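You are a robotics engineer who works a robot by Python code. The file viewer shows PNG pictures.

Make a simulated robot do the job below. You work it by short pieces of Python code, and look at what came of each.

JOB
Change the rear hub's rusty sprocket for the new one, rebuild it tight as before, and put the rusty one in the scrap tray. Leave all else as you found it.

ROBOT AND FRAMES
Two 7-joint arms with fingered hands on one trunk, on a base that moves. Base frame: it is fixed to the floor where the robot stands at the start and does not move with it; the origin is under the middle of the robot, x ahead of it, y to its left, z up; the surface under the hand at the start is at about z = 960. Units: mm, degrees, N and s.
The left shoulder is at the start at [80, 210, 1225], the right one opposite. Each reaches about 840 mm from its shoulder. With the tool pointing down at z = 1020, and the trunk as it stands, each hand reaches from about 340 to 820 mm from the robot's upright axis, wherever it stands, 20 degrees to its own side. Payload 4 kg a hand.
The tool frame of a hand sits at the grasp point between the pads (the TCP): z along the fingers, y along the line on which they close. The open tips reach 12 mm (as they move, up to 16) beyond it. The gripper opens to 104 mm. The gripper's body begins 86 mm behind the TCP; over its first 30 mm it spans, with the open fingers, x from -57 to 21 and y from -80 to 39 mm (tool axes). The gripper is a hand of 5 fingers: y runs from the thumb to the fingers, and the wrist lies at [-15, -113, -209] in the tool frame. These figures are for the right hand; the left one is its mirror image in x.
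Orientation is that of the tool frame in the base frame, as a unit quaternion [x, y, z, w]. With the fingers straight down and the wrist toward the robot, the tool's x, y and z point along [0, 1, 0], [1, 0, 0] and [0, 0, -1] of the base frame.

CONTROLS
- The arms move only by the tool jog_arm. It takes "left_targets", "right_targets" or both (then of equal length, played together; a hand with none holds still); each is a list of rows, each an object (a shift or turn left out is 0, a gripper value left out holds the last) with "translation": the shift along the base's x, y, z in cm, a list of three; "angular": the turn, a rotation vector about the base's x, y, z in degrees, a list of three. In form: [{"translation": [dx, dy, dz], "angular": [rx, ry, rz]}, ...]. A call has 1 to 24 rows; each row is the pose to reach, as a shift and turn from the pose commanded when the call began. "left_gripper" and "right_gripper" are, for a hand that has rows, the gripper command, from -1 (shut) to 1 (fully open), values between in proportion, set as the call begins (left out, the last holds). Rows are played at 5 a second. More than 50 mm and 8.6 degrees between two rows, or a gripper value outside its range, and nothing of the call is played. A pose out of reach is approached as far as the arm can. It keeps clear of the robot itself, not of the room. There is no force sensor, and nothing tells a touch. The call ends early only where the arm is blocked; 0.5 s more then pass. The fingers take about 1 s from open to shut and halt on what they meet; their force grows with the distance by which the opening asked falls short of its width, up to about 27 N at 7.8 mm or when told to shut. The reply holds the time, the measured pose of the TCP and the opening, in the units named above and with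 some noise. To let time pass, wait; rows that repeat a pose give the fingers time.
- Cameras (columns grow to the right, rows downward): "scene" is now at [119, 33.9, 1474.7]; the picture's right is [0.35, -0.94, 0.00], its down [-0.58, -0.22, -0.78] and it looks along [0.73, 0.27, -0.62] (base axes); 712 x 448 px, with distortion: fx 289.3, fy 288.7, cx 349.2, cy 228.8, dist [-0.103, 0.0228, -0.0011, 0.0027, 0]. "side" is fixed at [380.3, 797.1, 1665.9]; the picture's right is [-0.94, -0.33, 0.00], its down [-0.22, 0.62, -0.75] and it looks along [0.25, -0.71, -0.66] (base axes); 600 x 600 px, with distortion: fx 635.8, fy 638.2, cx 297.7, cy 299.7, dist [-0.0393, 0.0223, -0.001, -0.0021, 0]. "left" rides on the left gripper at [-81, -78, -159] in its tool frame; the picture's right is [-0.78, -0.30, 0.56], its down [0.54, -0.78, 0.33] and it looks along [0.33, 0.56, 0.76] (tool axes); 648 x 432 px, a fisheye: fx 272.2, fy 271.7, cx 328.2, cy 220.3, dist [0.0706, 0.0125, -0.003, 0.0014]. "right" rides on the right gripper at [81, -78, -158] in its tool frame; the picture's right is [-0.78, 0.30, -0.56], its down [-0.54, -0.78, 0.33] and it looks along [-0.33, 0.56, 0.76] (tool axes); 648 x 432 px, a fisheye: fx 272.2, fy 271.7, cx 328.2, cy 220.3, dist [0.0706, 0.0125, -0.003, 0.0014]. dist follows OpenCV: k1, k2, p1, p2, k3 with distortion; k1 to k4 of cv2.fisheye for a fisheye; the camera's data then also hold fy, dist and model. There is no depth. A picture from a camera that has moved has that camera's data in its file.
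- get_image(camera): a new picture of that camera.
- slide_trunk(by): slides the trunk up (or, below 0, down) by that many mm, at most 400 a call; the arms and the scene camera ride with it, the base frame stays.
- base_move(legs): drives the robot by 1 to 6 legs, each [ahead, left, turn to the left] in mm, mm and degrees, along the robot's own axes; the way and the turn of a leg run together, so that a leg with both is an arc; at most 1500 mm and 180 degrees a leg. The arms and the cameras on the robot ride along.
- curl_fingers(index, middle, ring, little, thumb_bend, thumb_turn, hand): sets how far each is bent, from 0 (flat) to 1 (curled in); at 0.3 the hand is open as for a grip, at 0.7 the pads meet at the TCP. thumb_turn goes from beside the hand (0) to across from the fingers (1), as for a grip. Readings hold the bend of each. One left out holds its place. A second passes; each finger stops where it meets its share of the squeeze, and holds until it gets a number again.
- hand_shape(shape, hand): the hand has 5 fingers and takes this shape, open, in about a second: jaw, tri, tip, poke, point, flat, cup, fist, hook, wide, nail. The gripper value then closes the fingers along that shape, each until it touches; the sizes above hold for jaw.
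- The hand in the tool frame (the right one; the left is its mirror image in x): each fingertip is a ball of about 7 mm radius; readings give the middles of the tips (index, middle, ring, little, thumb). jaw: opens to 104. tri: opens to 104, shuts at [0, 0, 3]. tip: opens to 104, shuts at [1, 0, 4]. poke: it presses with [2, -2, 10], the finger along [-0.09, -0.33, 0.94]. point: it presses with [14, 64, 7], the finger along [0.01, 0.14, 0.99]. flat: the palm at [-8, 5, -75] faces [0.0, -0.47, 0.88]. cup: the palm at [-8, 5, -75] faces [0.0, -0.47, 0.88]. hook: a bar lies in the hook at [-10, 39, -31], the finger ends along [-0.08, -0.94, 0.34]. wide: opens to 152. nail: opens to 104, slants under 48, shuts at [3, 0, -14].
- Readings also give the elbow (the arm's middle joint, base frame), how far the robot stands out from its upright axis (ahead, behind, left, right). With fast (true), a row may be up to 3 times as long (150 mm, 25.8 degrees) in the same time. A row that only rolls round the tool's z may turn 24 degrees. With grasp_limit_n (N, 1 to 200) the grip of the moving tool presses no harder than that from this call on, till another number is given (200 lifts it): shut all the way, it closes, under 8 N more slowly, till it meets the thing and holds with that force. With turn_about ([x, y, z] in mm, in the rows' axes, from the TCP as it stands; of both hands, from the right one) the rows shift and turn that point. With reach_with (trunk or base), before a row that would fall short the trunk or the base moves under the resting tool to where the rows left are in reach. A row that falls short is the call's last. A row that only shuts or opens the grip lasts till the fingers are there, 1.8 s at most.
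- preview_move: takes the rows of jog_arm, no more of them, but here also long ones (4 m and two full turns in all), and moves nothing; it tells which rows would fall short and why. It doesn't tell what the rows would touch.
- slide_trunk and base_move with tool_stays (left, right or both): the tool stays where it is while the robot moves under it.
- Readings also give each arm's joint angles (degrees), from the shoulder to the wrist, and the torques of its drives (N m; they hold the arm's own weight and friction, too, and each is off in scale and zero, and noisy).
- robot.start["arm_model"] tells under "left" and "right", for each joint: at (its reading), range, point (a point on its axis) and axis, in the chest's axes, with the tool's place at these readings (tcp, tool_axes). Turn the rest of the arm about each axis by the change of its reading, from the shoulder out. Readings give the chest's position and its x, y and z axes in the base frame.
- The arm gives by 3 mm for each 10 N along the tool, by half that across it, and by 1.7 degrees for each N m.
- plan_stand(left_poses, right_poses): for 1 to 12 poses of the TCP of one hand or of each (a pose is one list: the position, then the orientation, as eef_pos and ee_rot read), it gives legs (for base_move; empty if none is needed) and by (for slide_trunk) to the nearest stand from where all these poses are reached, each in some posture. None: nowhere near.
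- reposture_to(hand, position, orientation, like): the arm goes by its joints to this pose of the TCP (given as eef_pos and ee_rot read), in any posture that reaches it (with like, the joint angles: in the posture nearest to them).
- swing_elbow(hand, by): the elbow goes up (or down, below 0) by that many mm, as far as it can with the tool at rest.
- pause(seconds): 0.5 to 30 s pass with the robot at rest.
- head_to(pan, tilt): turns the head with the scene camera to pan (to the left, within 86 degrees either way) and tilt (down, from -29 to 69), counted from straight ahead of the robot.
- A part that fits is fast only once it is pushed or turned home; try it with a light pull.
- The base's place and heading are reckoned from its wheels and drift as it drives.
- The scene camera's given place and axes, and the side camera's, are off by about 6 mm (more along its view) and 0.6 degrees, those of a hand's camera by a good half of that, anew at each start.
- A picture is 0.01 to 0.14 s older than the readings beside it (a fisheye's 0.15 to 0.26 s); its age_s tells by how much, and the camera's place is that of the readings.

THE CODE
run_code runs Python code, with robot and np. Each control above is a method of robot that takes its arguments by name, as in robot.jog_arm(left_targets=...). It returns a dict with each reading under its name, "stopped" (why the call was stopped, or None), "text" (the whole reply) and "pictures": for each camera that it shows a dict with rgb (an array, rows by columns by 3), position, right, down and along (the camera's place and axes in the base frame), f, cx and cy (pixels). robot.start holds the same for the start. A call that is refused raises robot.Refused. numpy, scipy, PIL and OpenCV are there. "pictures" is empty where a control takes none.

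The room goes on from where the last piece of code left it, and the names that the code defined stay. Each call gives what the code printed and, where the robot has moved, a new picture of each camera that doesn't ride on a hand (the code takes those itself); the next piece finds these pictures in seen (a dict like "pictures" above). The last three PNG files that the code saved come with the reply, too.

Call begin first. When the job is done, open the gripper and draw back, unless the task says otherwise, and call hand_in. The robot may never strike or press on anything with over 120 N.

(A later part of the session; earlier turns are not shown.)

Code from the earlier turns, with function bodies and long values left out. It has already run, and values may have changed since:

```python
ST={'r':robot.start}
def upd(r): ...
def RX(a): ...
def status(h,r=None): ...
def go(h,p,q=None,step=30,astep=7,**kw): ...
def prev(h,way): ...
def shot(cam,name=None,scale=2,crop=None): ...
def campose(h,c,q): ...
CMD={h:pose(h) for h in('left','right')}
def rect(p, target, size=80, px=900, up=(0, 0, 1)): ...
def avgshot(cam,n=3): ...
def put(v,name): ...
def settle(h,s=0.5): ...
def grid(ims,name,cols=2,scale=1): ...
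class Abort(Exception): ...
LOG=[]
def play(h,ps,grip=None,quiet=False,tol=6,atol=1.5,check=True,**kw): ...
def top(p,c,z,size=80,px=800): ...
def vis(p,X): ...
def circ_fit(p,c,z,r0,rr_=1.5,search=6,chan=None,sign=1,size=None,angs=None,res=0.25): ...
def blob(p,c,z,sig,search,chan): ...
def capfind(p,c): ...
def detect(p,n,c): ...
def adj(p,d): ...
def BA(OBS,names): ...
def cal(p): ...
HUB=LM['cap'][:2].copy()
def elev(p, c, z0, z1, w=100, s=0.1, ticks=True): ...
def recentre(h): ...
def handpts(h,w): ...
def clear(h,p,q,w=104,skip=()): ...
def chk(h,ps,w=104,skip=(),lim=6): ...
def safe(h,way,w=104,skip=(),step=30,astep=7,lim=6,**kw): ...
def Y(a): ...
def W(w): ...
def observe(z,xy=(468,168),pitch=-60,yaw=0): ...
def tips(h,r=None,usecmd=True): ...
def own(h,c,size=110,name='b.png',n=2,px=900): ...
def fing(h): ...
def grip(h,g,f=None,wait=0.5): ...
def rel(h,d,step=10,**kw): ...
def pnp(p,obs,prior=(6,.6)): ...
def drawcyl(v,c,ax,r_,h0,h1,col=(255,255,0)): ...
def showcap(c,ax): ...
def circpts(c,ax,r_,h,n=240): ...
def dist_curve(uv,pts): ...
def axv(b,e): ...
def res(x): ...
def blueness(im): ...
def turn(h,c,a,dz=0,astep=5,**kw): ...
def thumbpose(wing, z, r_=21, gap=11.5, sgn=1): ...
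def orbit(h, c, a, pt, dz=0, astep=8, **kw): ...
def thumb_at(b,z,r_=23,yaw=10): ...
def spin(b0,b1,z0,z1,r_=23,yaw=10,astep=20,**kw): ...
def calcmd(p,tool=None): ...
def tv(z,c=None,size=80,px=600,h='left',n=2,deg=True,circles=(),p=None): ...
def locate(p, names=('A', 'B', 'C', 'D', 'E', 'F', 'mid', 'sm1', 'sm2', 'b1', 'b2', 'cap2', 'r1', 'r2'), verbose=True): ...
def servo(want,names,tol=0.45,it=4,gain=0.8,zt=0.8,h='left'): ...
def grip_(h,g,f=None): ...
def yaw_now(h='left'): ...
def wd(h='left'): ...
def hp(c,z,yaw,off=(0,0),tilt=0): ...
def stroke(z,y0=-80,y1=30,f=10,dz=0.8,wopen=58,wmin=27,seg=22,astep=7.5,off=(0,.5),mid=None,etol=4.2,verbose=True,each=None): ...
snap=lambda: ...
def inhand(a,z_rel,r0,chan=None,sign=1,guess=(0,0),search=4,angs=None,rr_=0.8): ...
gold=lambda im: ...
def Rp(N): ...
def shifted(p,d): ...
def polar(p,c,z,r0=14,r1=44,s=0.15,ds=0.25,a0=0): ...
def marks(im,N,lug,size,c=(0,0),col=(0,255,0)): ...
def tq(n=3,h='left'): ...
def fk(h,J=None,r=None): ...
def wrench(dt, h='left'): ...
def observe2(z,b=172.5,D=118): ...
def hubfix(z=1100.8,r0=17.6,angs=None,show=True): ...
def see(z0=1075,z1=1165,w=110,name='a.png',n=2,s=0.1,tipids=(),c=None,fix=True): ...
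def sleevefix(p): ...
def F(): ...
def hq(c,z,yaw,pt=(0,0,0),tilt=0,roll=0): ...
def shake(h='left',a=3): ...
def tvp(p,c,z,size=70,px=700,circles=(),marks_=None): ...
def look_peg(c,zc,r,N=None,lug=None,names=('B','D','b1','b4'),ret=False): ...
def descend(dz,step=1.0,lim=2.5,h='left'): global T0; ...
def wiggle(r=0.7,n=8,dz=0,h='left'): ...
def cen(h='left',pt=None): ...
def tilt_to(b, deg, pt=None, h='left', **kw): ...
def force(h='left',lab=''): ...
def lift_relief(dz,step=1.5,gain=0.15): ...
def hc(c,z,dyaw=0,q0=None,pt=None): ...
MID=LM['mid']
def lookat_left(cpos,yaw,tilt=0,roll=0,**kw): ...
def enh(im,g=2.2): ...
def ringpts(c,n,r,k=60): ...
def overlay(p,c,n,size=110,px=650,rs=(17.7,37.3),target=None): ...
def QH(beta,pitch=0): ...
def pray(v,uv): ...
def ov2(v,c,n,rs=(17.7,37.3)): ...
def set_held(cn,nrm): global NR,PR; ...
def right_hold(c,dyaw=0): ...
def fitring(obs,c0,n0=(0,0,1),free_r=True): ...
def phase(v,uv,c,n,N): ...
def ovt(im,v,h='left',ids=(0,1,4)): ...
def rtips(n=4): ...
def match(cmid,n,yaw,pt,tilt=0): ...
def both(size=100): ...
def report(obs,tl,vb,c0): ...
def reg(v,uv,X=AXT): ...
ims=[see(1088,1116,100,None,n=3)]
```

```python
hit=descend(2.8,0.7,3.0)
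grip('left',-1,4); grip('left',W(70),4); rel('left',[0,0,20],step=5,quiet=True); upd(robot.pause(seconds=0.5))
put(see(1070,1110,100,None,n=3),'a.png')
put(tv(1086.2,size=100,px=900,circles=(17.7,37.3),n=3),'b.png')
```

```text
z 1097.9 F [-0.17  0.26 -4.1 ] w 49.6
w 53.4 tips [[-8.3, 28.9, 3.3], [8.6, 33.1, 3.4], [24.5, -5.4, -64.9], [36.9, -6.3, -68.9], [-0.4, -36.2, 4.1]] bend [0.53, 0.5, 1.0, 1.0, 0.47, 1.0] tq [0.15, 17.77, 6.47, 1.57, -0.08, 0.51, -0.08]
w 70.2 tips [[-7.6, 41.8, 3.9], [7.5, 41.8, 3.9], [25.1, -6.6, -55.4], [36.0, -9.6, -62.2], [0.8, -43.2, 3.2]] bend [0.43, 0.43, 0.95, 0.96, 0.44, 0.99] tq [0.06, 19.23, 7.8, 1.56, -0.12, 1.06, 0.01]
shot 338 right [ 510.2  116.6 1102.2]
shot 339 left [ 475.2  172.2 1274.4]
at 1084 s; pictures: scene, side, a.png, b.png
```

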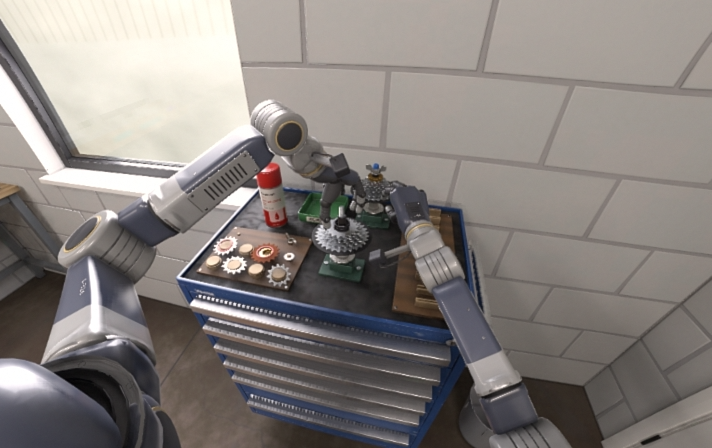

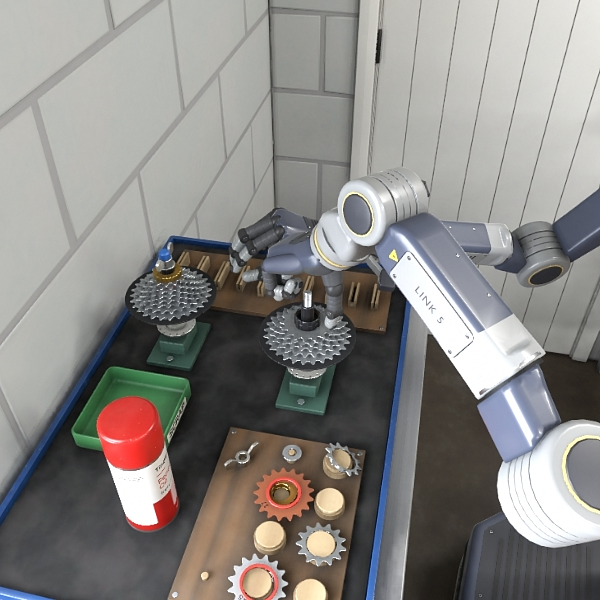

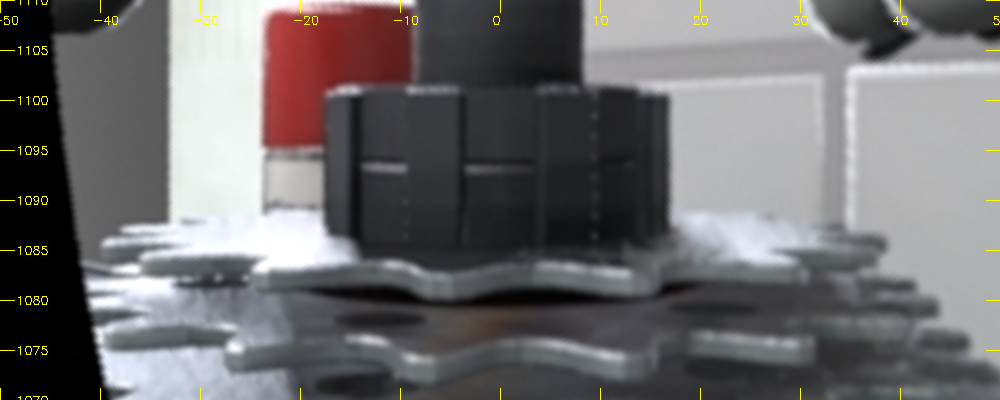

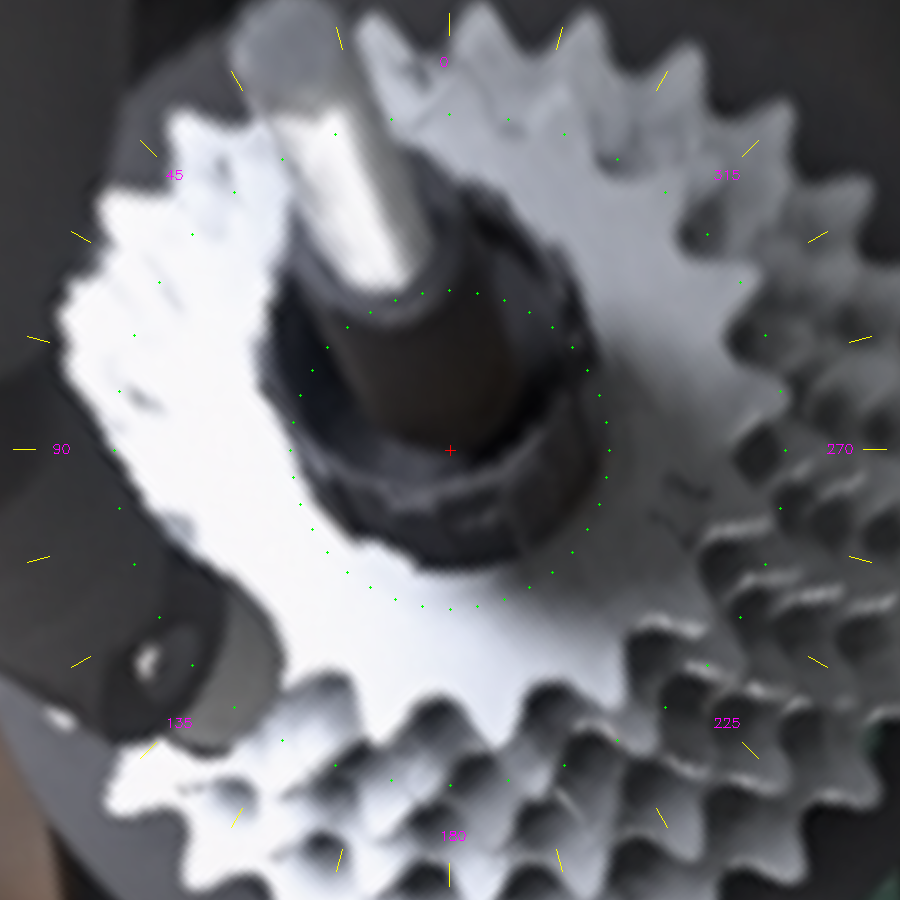

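```python
status('left'); status('right'); print(ST['r']['robot x, y, heading'],ST['r']['chest position'],ST['r']['trunk travel left (down, up)'])
for h,ps,r in LOG[-70::5]:
    if h=='left': print(r['t'],np.array(r['left_eef_pos'])-ps[0],r['chest position'])
```

```text
left t 1084.3 pos [ 581.4  212.7 1115.8] err [-1.71 -0.93 -2.14] aerr [ 0.01  0.2  -0.08] w 70.2 J [48.4, 89.1, -65.8, 84.3, 79.5, -76.9, 10.2] stopped None
right t 1084.3 pos [ 704.   141.3 1090. ] err [ 1.68 -0.97 -1.55] aerr [0.05 0.01 0.28] w 15.5 J [-12.3, 46.9, -26.9, 63.2, -9.3, -9.8, 28.5] stopped None
[-0.6, 0.5, 0.2] [4.3, 0.9, 1216.5] [-594.0, 246.0]
987.8 [ 0.5  -0.4  -0.19] [4.1, 1.7, 1220.4]
997.6 [-1.62 -0.71 -1.6 ] [4.0, 2.0, 1220.4]
1007.6 [-1.09 -1.04 -2.7 ] [4.2, 1.7, 1220.4]
1016.6 [-0.55 -0.4  -1.6 ] [3.9, 2.5, 1223.3]
1029.7 [ 0.43  0.48 -0.3 ] [4.1, 3.0, 1223.3]
1051.1 [ 0.32 -0.7  -1.4 ] [4.0, 1.4, 1219.9]
1055.3 [-2.09 -0.2  -2.18] [3.9, 1.4, 1219.9]
1059.8 [-1.52 -1.18 -0.58] [3.7, 1.6, 1219.9]
1064.0 [-1.92 -0.31 -1.08] [3.4, 1.6, 1220.5]
1068.4 [-0.79 -1.03 -1.38] [3.3, 1.4, 1220.5]
1073.2 [-0.56  1.13 -1.04] [4.2, 1.7, 1221.2]
1078.3 [-0.11 -0.63 -2.14] [4.1, 1.1, 1216.5]
at 1084 s; pictures: none, as the robot has not moved
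```

```python
go('left',*hp(HUB,1165,-25),step=12,quiet=True)
grip_('left',W(40),6)
SB=MID[:2]+[-4.6,2.5]
safe('left',[hp((555,320),1165,-40),hp(SB,1080,-45),hp(SB,1015,-45)],w=40,skip=['hub2'],quiet=True); upd(robot.pause(seconds=0.5))
a=avgshot('left',3); q_,t=locate(a,('B','D','b1','b4','cap2','sm2')); fing('left')
red=lambda im: im[...,0]-1.3*im[...,1]+0.3*im[...,2]
put(np.hstack([tvp(q_,MID,985.1,size=90,circles=(17.5,37.3)),tvp(q_,SB,988.3,size=60,circles=(17.6,21.5))]),'a.png')
```

```text
shot 340 left [ 427.2  406.2 1173.9]
tcp [ 539.94  407.6  1014.89] minus cmd [-1.39  2.35 -0.11] rot [-0.17  0.18  0.01] {'B': np.float64(0.2), 'b1': np.float64(0.3), 'cap2': np.float64(0.1), 'sm2': np.float64(0.0)}
w 39.3 tips [[-7.5, 27.3, 3.9], [9.2, 26.7, 3.4], [24.7, -7.4, -55.2], [35.2, -8.3, -62.5], [-0.6, -28.2, 2.6]] bend [0.54, 0.55, 0.95, 0.96, 0.55, 1.0] tq [0.24, 20.87, 6.56, 4.8, 0.83, 0.7, -0.03]
at 1091 s; pictures: scene, side, a.png
```

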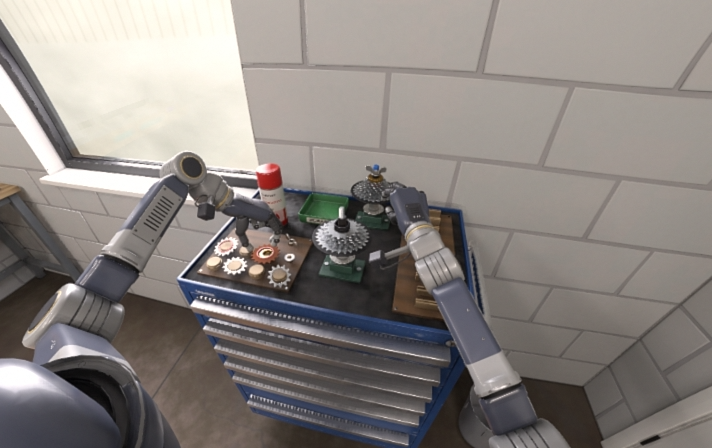

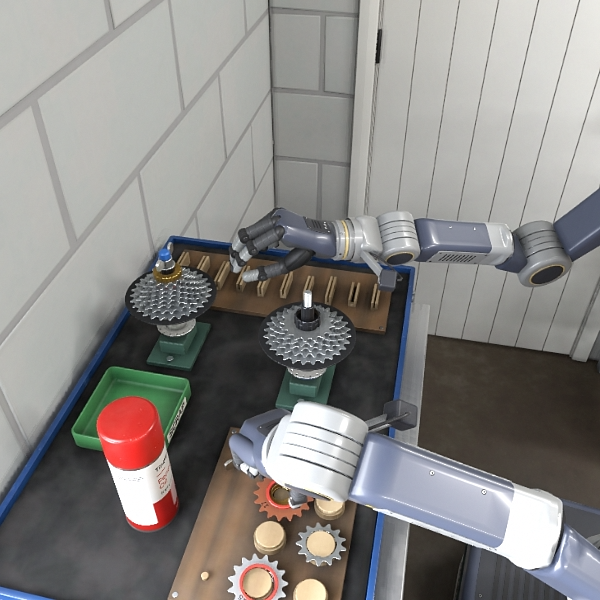

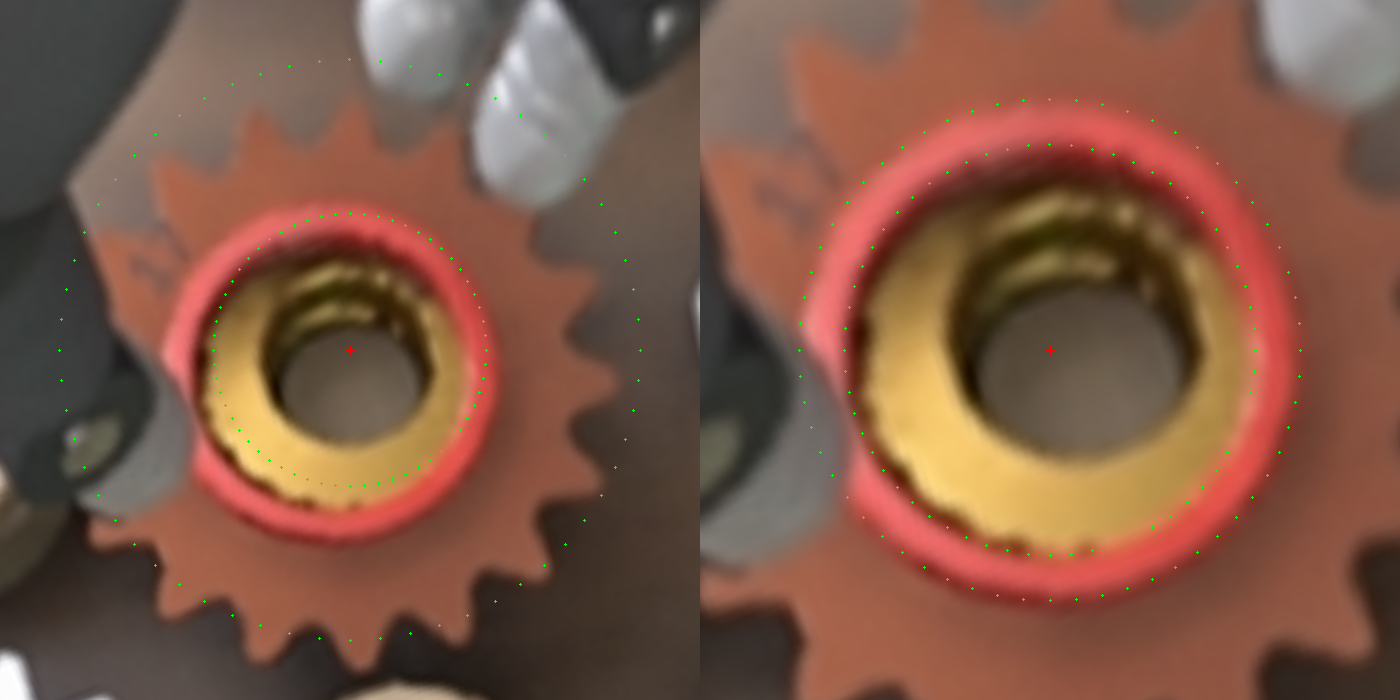

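```python
PT=np.array([0.3,-3.3,11.7]); DL=np.array([1.4,-2.3,0])
grip_('left',W(29),7); fing('left')
go('left',*hq(SB+DL[:2],991,-45,PT,0),step=4,quiet=True); upd(robot.pause(seconds=0.5)); T0=np.array(ST['r']['left_joint torques'])
a=avgshot('left',2); q_,t=locate(a,('B','D','b1','b4','cap2','sm2')); print('true centre of grip',t+CMD['left'][1].apply(PT),'spacer',SB)
e=np.r_[SB-(t+CMD['left'][1].apply(PT))[:2],0]; rel('left',e*0.8,quiet=True)
hit=descend(7.2,0.8,4.0); print(cen())
a=avgshot('left',3); q_,t=locate(a,('B','D','b1','b4','cap2','sm2'))
im0=tvp(q_,SB,988.3,size=70,circles=(17.6,21.5))
grip('left',-1,7); force()
a=avgshot('left',3); q_,t=locate(a,('B','D','b1','b4','cap2','sm2'))
put(np.hstack([im0,tvp(q_,SB,988.3,size=70,circles=(17.6,21.5))]),'a.png')
```

```text
w 29.7 tips [[-9.5, 21.8, 3.8], [9.1, 21.1, 3.7], [24.7, -7.4, -55.2], [35.6, -7.7, -61.4], [0.3, -21.3, 3.2]] bend [0.59, 0.59, 0.95, 0.96, 0.58, 1.0] tq [0.15, 20.88, 6.53, 4.3, 0.85, 0.7, -0.04]
shot 341 left [ 432.1  400.3 1162. ]
tcp [ 545.06  401.35 1002.02] minus cmd [ 0.2   0.94 -0.68] rot [-0.08  0.11  0.06] {'B': np.float64(0.3), 'b1': np.float64(0.6), 'cap2': np.float64(0.1), 'sm2': np.float64(0.0)}
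true centre of grip [542.94 403.89 990.32] spacer [541.34 405.25]
z 1001.9 F [ 0.15 -0.08 -0.58] w 29.7
z 1001.1 F [0.09 0.16 0.04] w 29.7
z 1000.3 F [ 0.26  0.15 -0.22] w 29.7
z 999.5 F [-0.05  0.42  0.11] w 29.7
z 998.7 F [ 0.12  0.04 -0.5 ] w 29.7
z 997.9 F [ 0.07  0.3  -0.2 ] w 29.7
z 997.1 F [ 0.01 -0.06 -0.13] w 29.7
z 996.3 F [-0.13  0.33 -0.51] w 29.9
z 995.5 F [ 0.35  0.48 -3.03] w 30.8
[541.45 404.03 983.8 ]
shot 342 left [ 430.9  401.5 1154.8]
tcp [543.26 401.71 995.56] minus cmd [-0.31  0.23  0.06] rot [-0.1   0.1   0.05] {'B': np.float64(0.5), 'b1': np.float64(0.5), 'cap2': np.float64(0.2), 'sm2': np.float64(0.1)}
w 23.7 tips [[-9.4, 13.9, 4.1], [8.8, 19.0, 3.7], [24.3, -6.4, -59.5], [36.0, -8.6, -65.5], [0.9, -23.4, 2.1]] bend [0.65, 0.61, 0.98, 0.98, 0.58, 1.0] tq [-0.04, 19.42, 5.24, 3.95, 0.45, 0.59, -0.01]
 c [541.45 404.03 983.8 ] F [ 0.7   0.27 -4.12] w 23.7
shot 343 left [ 429.7  399.9 1154.3]
tcp [543.02 401.91 995.76] minus cmd [-0.55  0.42  0.26] rot [-0.08  0.09  0.11] {'B': np.float64(0.5), 'b1': np.float64(0.5), 'cap2': np.float64(0.2), 'sm2': np.float64(0.1)}
at 1106 s; pictures: scene, side, a.png
```

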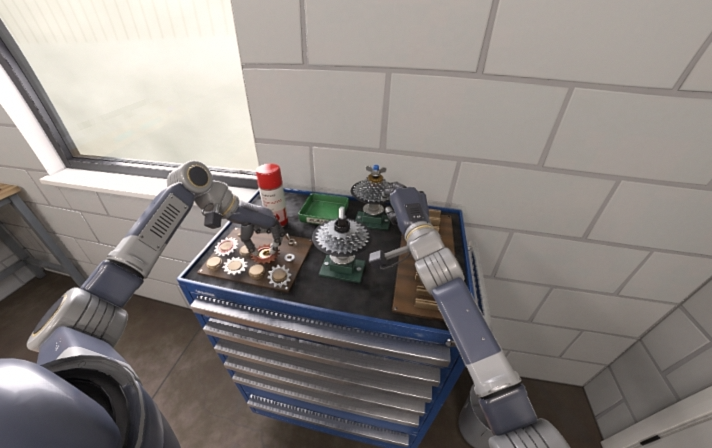

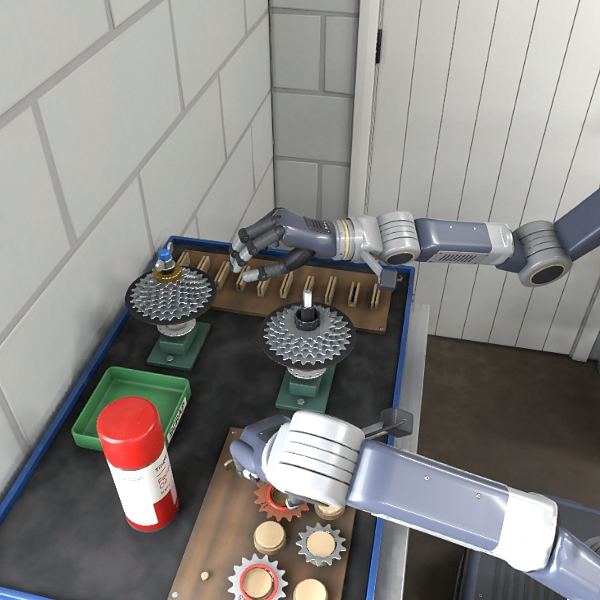

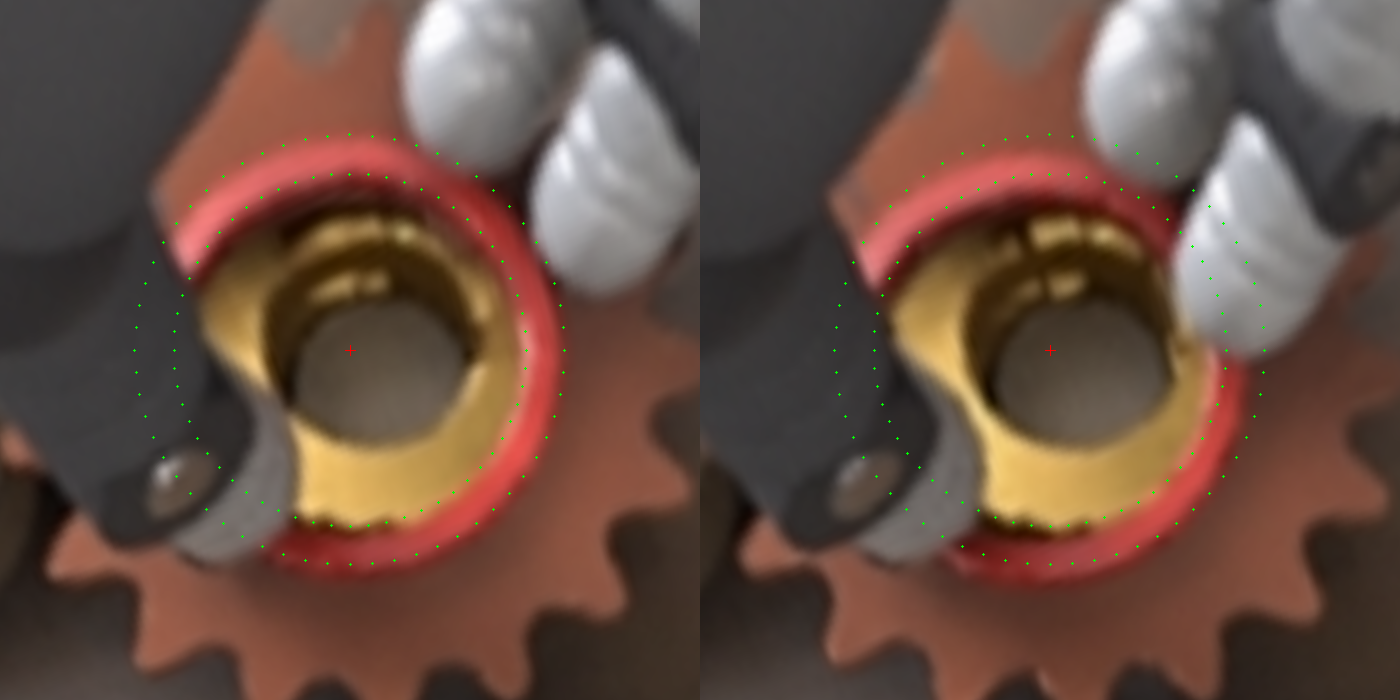

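```python
ims=[]
for dz in (2.0,4.0):
    rel('left',[0,0,dz],step=1,quiet=True); force(); fing('left')
    a=avgshot('left',3); q_,t=locate(a,('B','D','b1','b4','cap2','sm2'),False); ims.append(tvp(q_,SB,988.3,size=80,circles=(17.6,21.5)))
put(np.hstack(ims),'a.png')
```

```text
c [541.45 404.03 985.8 ] F [ 0.34  0.14 -0.42] w 23.6
w 23.6 tips [[-9.4, 13.9, 4.1], [8.8, 19.0, 3.7], [25.3, -4.1, -65.6], [36.5, -4.6, -71.3], [0.9, -23.4, 2.1]] bend [0.65, 0.61, 1.0, 1.0, 0.58, 1.0] tq [0.04, 20.61, 6.77, 4.52, 0.86, 0.73, -0.04]
shot 344 left [ 430.1  399.6 1156.6]
 c [541.45 404.03 989.8 ] F [ 0.03 -0.06 -0.39] w 23.6
w 23.6 tips [[-9.4, 13.9, 4.1], [8.8, 19.0, 3.7], [25.3, -4.1, -65.6], [36.5, -4.6, -71.3], [0.9, -23.4, 2.1]] bend [0.65, 0.61, 1.0, 1.0, 0.58, 1.0] tq [0.16, 20.33, 6.69, 4.8, 0.86, 0.74, 0.01]
shot 345 left [ 430.9  399.8 1160.3]
at 1109 s; pictures: scene, side, a.png
```

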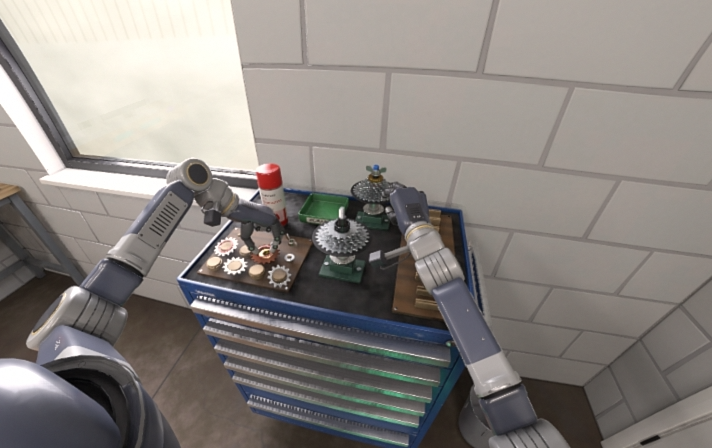

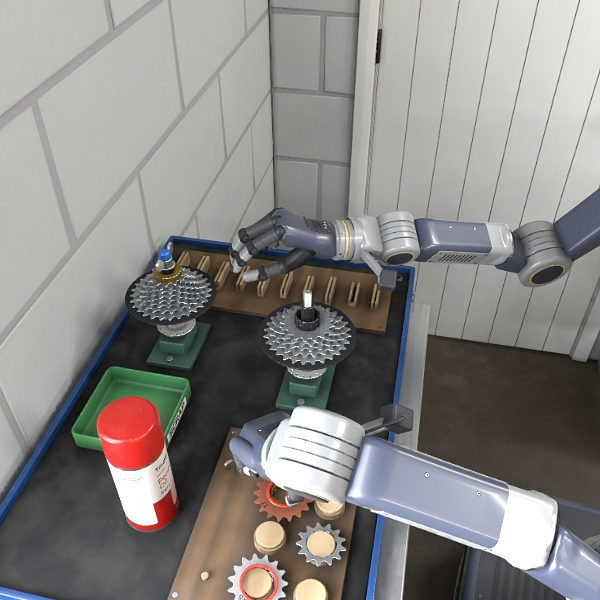

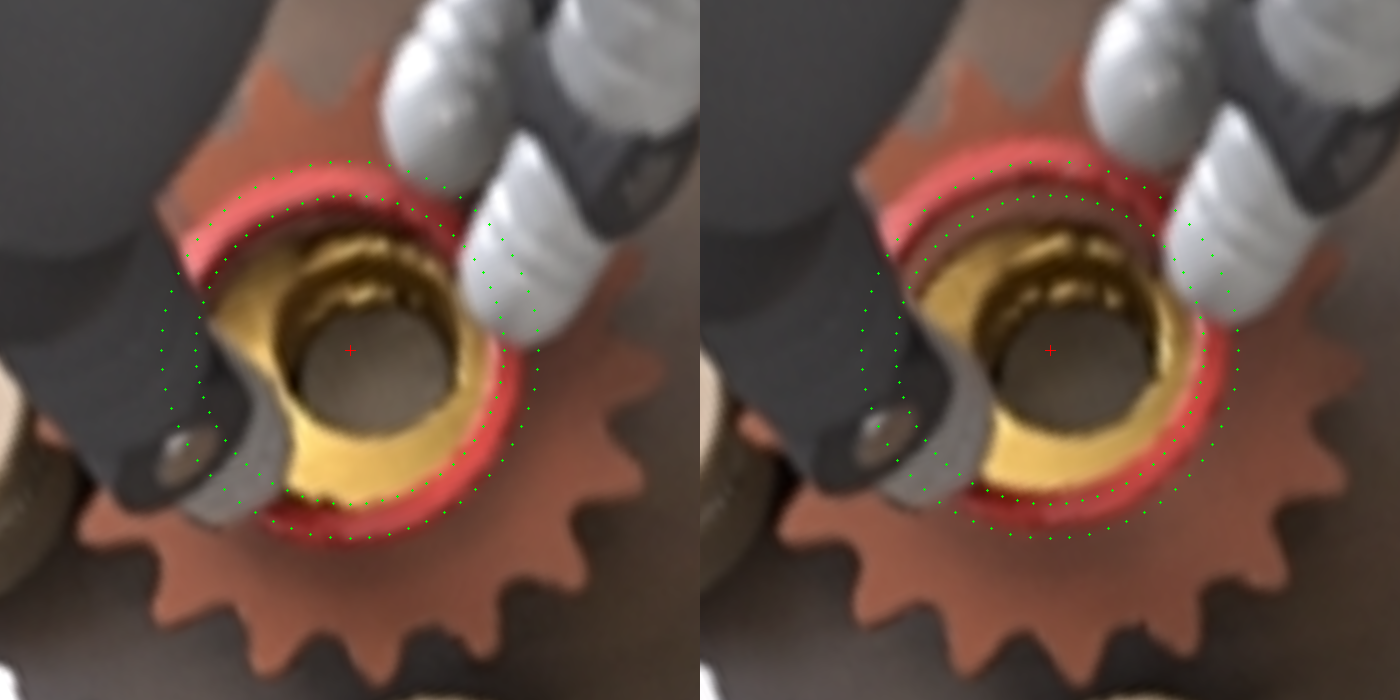

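```python
shake(a=2.5); fing('left'); 
if abs(wd()-23.6)<1.5:
    PT=np.array([0.3,-5.5,9.0])
    safe('left',[hq(SB,1060,-45,PT),hq((555,330),1160,-35,PT),hq(HUB,1160,-25,PT)],w=24,skip=['hub2','rusty','ring','pegmid'],step=10,astep=3,quiet=True); fing('left')
    upd(robot.pause(seconds=0.5)); put(tv(1161.6,size=70,px=700,circles=(17.6,21.5),n=2),'b.png')
    go('left',*hq(HUB,1127,-25,PT),step=5,quiet=True); upd(robot.pause(seconds=0.5)); fing('left')
    put(see(1085,1145,100,None,n=3,tipids=(0,1,4)),'a.png')
```

```text
w 23.6 tips [[-9.4, 13.9, 4.1], [8.8, 19.0, 3.7], [25.3, -4.1, -65.6], [36.5, -4.6, -71.3], [0.9, -23.4, 2.1]] bend [0.65, 0.61, 1.0, 1.0, 0.58, 1.0] tq [0.17, 20.62, 6.57, 4.64, 0.85, 0.71, -0.02]
w 23.7 tips [[-9.4, 13.9, 4.1], [8.8, 19.0, 3.7], [25.3, -4.1, -65.6], [36.5, -4.6, -71.3], [0.9, -23.4, 2.1]] bend [0.65, 0.61, 1.0, 1.0, 0.58, 1.0] tq [-0.02, 19.8, 7.58, 1.02, -0.19, 1.12, 0.07]
shot 346 left [ 478.3  172.  1324.5]
w 23.7 tips [[-9.4, 13.9, 4.1], [8.8, 19.0, 3.7], [25.3, -4.1, -65.6], [36.5, -4.6, -71.3], [0.9, -23.4, 2.1]] bend [0.65, 0.61, 1.0, 1.0, 0.58, 1.0] tq [0.45, 19.79, 7.7, 1.02, -0.11, 1.05, 0.01]
shot 347 right [ 509.9  116.8 1102.4]
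at 1123 s; pictures: scene, side, b.png, a.png
```

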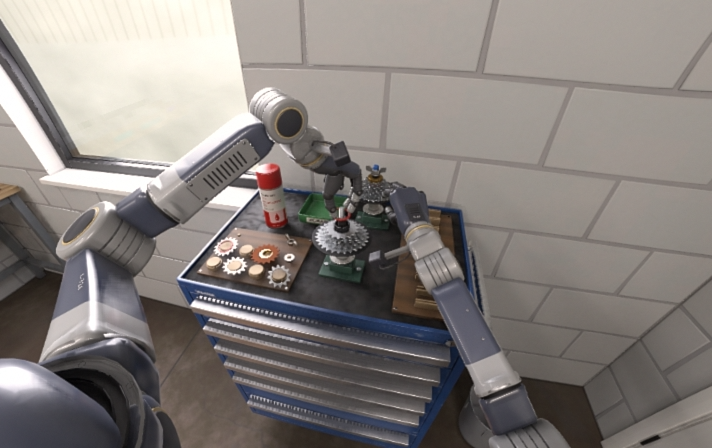

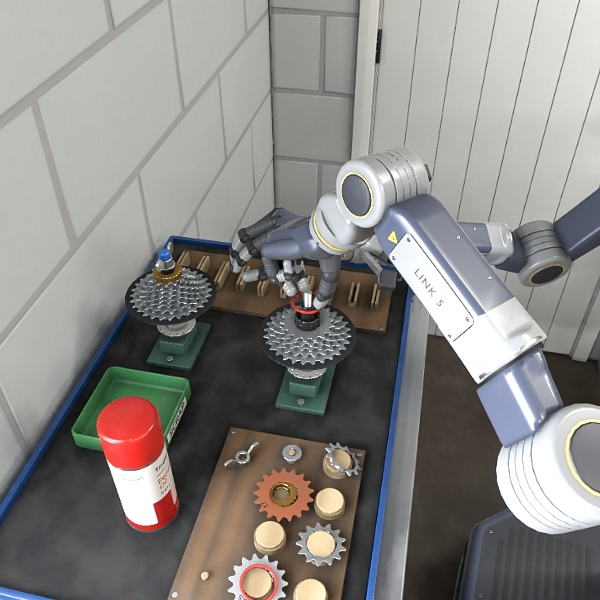

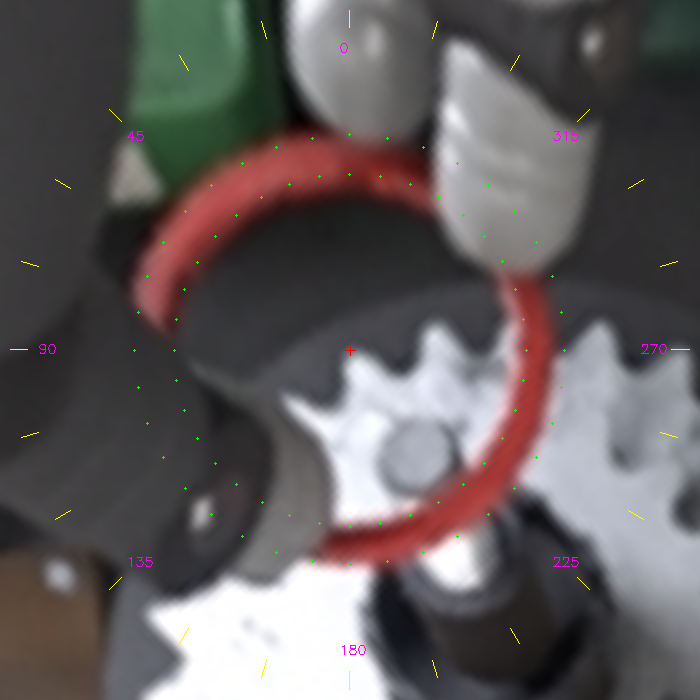

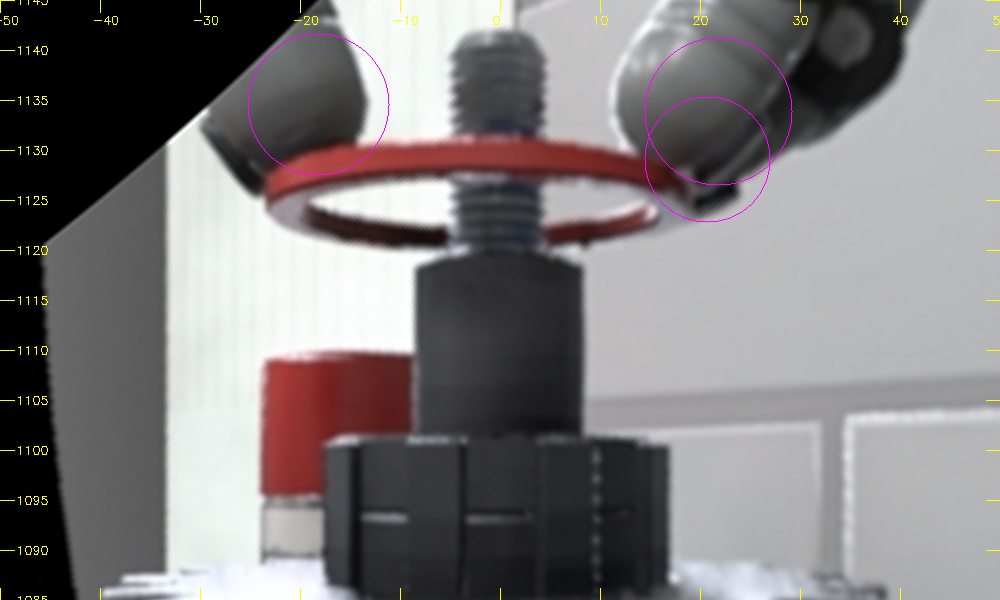

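```python
PT=np.array([0.3,-5.5,10.7])
rel('left',1.2*axv(-35,0),quiet=True); rel('left',[0,0,-20.3],step=3,quiet=True); upd(robot.pause(seconds=0.5)); print(cen()); T0=np.array(ST['r']['left_joint torques'])
put(see(1088,1120,70,None,n=3,s=0.07),'a.png')
a=avgshot('left',4); p=calcmd(a)
put(np.hstack([tvp(p,HUB,1106.6,size=60,circles=(17.6,21.5)),tvp(p,HUB,1140.8,size=60,circles=(5,))]),'b.png')
```

```text
[ 578.94  213.76 1105.  ]
shot 348 right [ 509.9  116.8 1102.4]
shot 349 left [ 478.2  169.9 1274. ]
at 1125 s; pictures: scene, side, a.png, b.png
```

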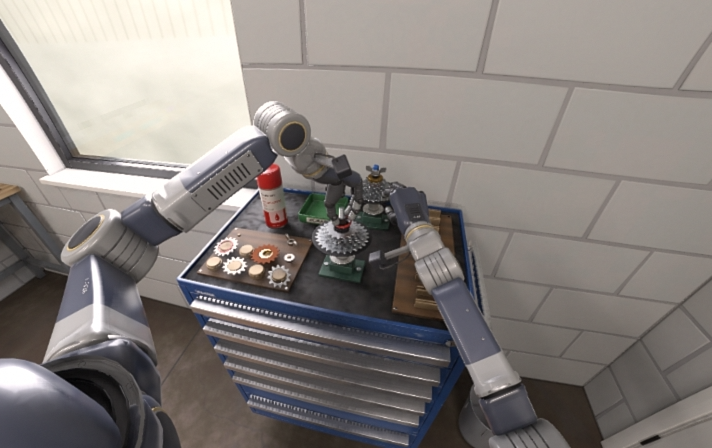

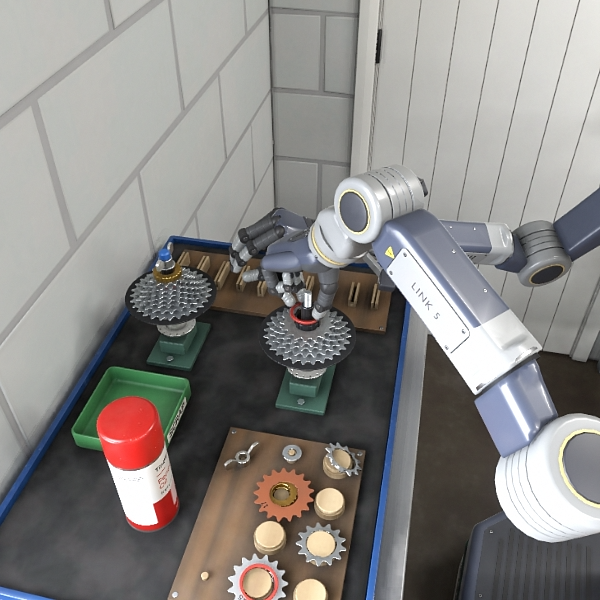

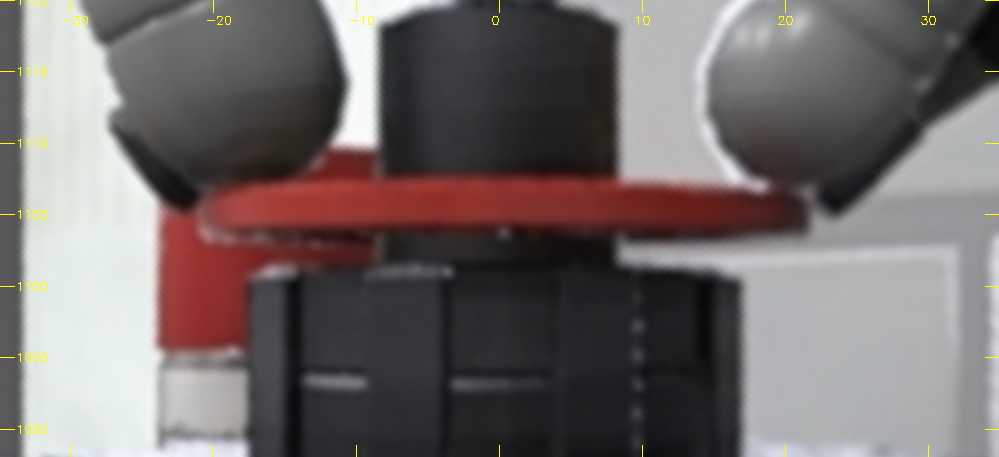

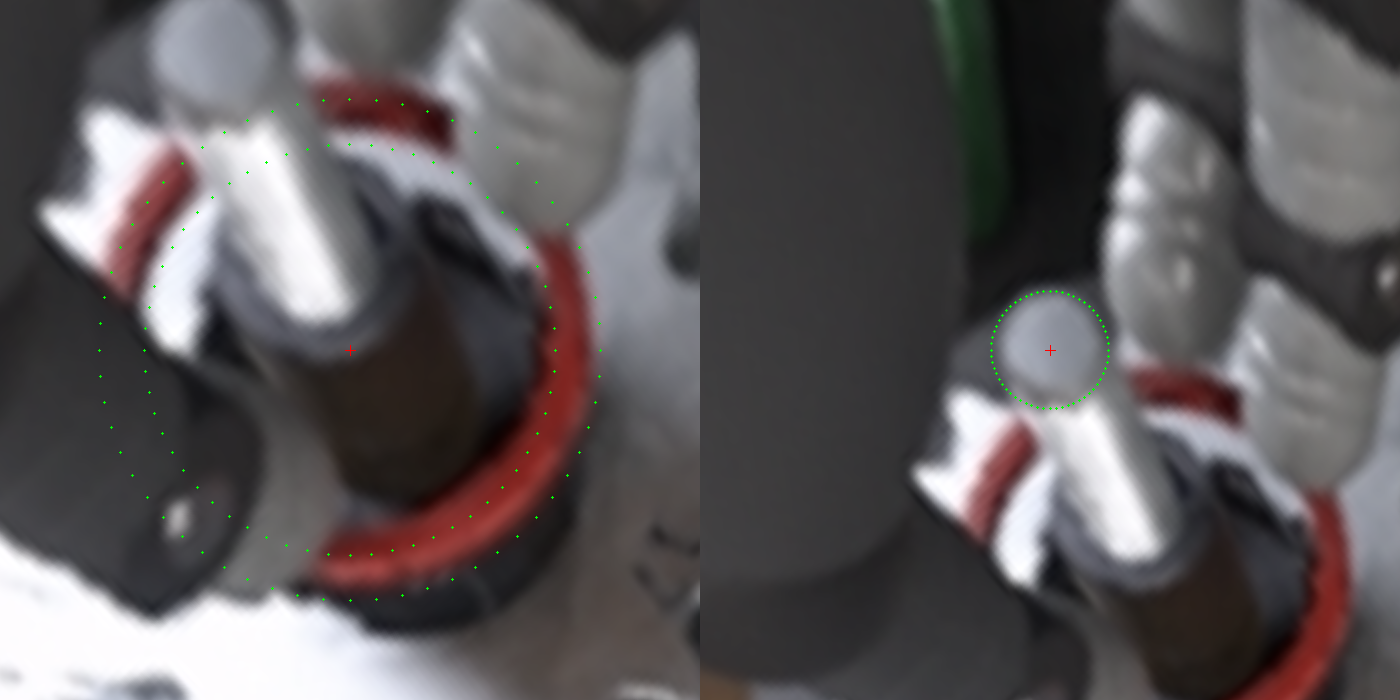

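```python
rel('left',-0.5*axv(-35,0)-1.2*axv(55,0),quiet=True)
hit=descend(4.9,0.7,1.8); print(cen())
put(see(1088,1120,70,None,n=3,s=0.07),'a.png')
```

```text
z 1115.0 F [ 0.11  0.02 -0.37] w 23.7
z 1114.3 F [ 0.   -0.69 -0.53] w 23.7
z 1113.6 F [ 0.68  0.23 -1.26] w 23.7
z 1112.9 F [ 0.71  0.03 -0.76] w 23.6
z 1112.2 F [ 0.38  0.26 -3.59] w 23.6
[ 577.85  213.06 1101.5 ]
shot 350 right [ 509.9  116.6 1102.4]
at 1130 s; pictures: scene, side, a.png
```

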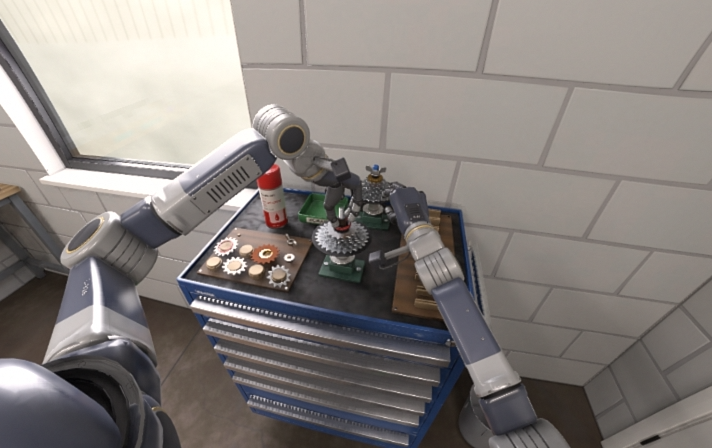

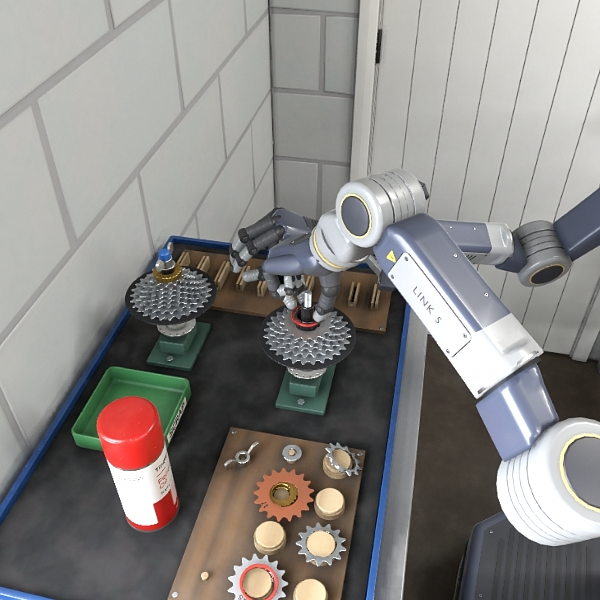

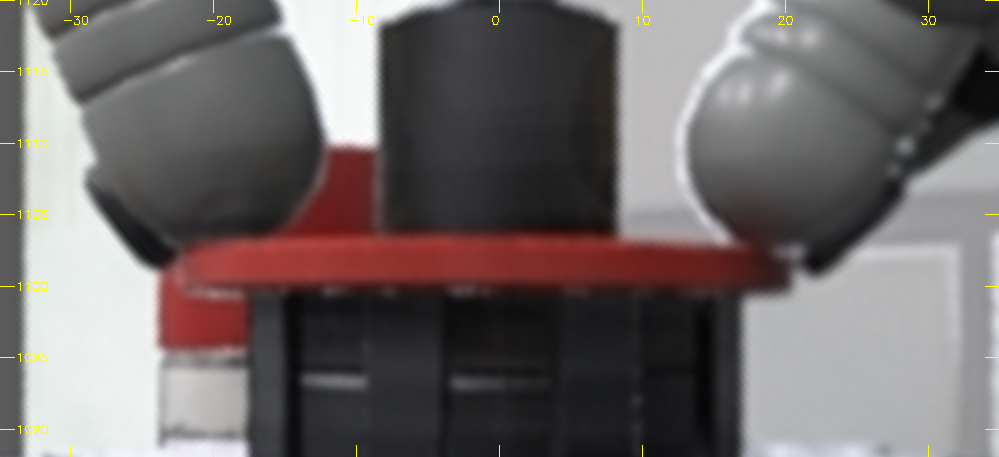

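```python
rel('left',0.4*axv(-35,0)+[0,0,0.3],quiet=True); force()
grip('left',-1,3); grip('left',W(34),3); grip('left',W(48),3); rel('left',[0,0,10],step=4,quiet=True); upd(robot.pause(seconds=0.5))
put(see(1076,1116,90,None,n=3),'a.png')
```

```text
c [ 578.17  212.83 1101.8 ] F [ 3.52 -0.91 -2.14] w 20.7
w 19.6 tips [[-9.0, 10.1, 3.6], [9.8, 18.3, 2.6], [25.5, -5.7, -61.2], [35.1, -6.9, -67.1], [-0.4, -21.1, 3.0]] bend [0.69, 0.62, 0.99, 1.0, 0.62, 1.0] tq [-0.18, 17.6, 6.86, 1.73, 0.08, 1.05, 0.1]
w 35.0 tips [[-9.1, 24.0, 4.3], [9.1, 24.6, 3.9], [25.0, -6.7, -55.8], [37.1, -8.5, -62.1], [1.2, -25.1, 2.7]] bend [0.57, 0.57, 0.95, 0.96, 0.56, 1.0] tq [0.08, 19.27, 7.82, 1.48, -0.08, 1.05, 0.04]
w 47.2 tips [[-9.2, 30.7, 3.9], [9.2, 31.3, 3.5], [25.0, -6.7, -55.8], [37.1, -8.5, -62.1], [0.3, -31.5, 2.1]] bend [0.52, 0.52, 0.95, 0.96, 0.51, 1.0] tq [0.11, 19.2, 7.78, 1.36, -0.08, 1.06, 0.01]
shot 351 right [ 509.9  116.8 1102.4]
at 1138 s; pictures: scene, side, a.png
```

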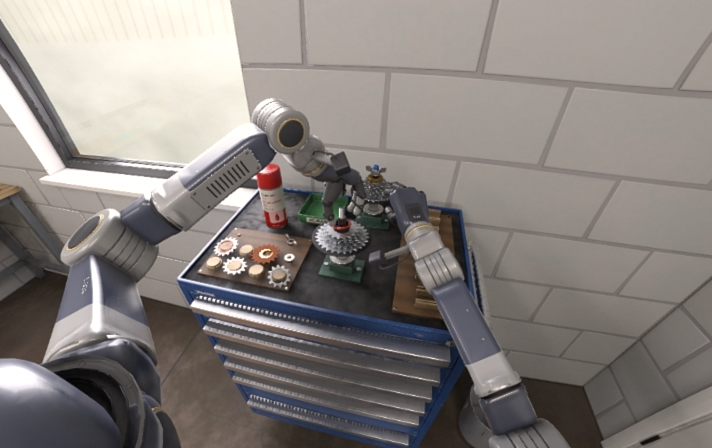

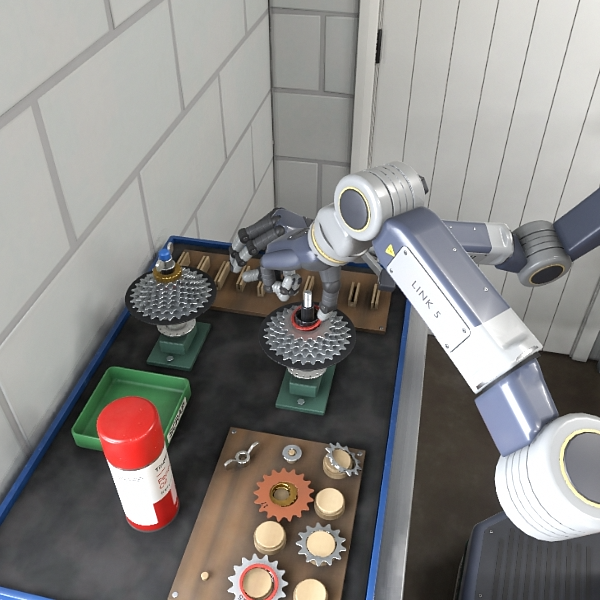

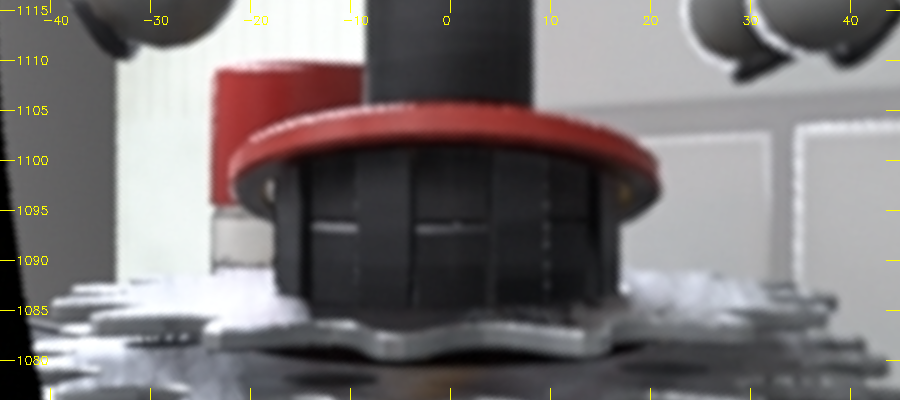

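```python
def tip_to(k,X,q=None,**kw):
    q=q or CMD['left'][1]; return go('left',np.array(X,float)-q.apply(ST['r']['left_fingertips'][k]),q,**kw)
rel('left',[0,0,8],quiet=True)
for b in (175,200,231): tip_to(4,np.r_[HUB,1124]+(26 if b<230 else 19.8)*axv(b,0),step=5,quiet=True)
tip_to(4,np.r_[HUB,1115.5]+19.8*axv(231,0),step=3,quiet=True); upd(robot.pause(seconds=0.5)); T0=np.array(ST['r']['left_joint torques'])
ims=[see(1084,1120,70,None,n=1)]
hit=descend(4.8,0.8,1.5); ims.append(see(1084,1120,70,None,n=1))
put(np.hstack(ims),'a.png')
```

```text
shot 352 right [ 509.9  116.8 1102.4]
z 1116.8 F [ 0.3  -0.36 -0.56] w 47.2
z 1116.0 F [-0.03  0.    0.04] w 47.2
z 1115.2 F [-0.14 -0.21 -0.26] w 47.3
z 1114.4 F [ 0.27 -0.09 -0.39] w 47.3
z 1113.6 F [ 1.23  0.05 -3.01] w 47.2
shot 353 right [ 508.7  117.  1102.3]
at 1147 s; pictures: scene, side, a.png
```

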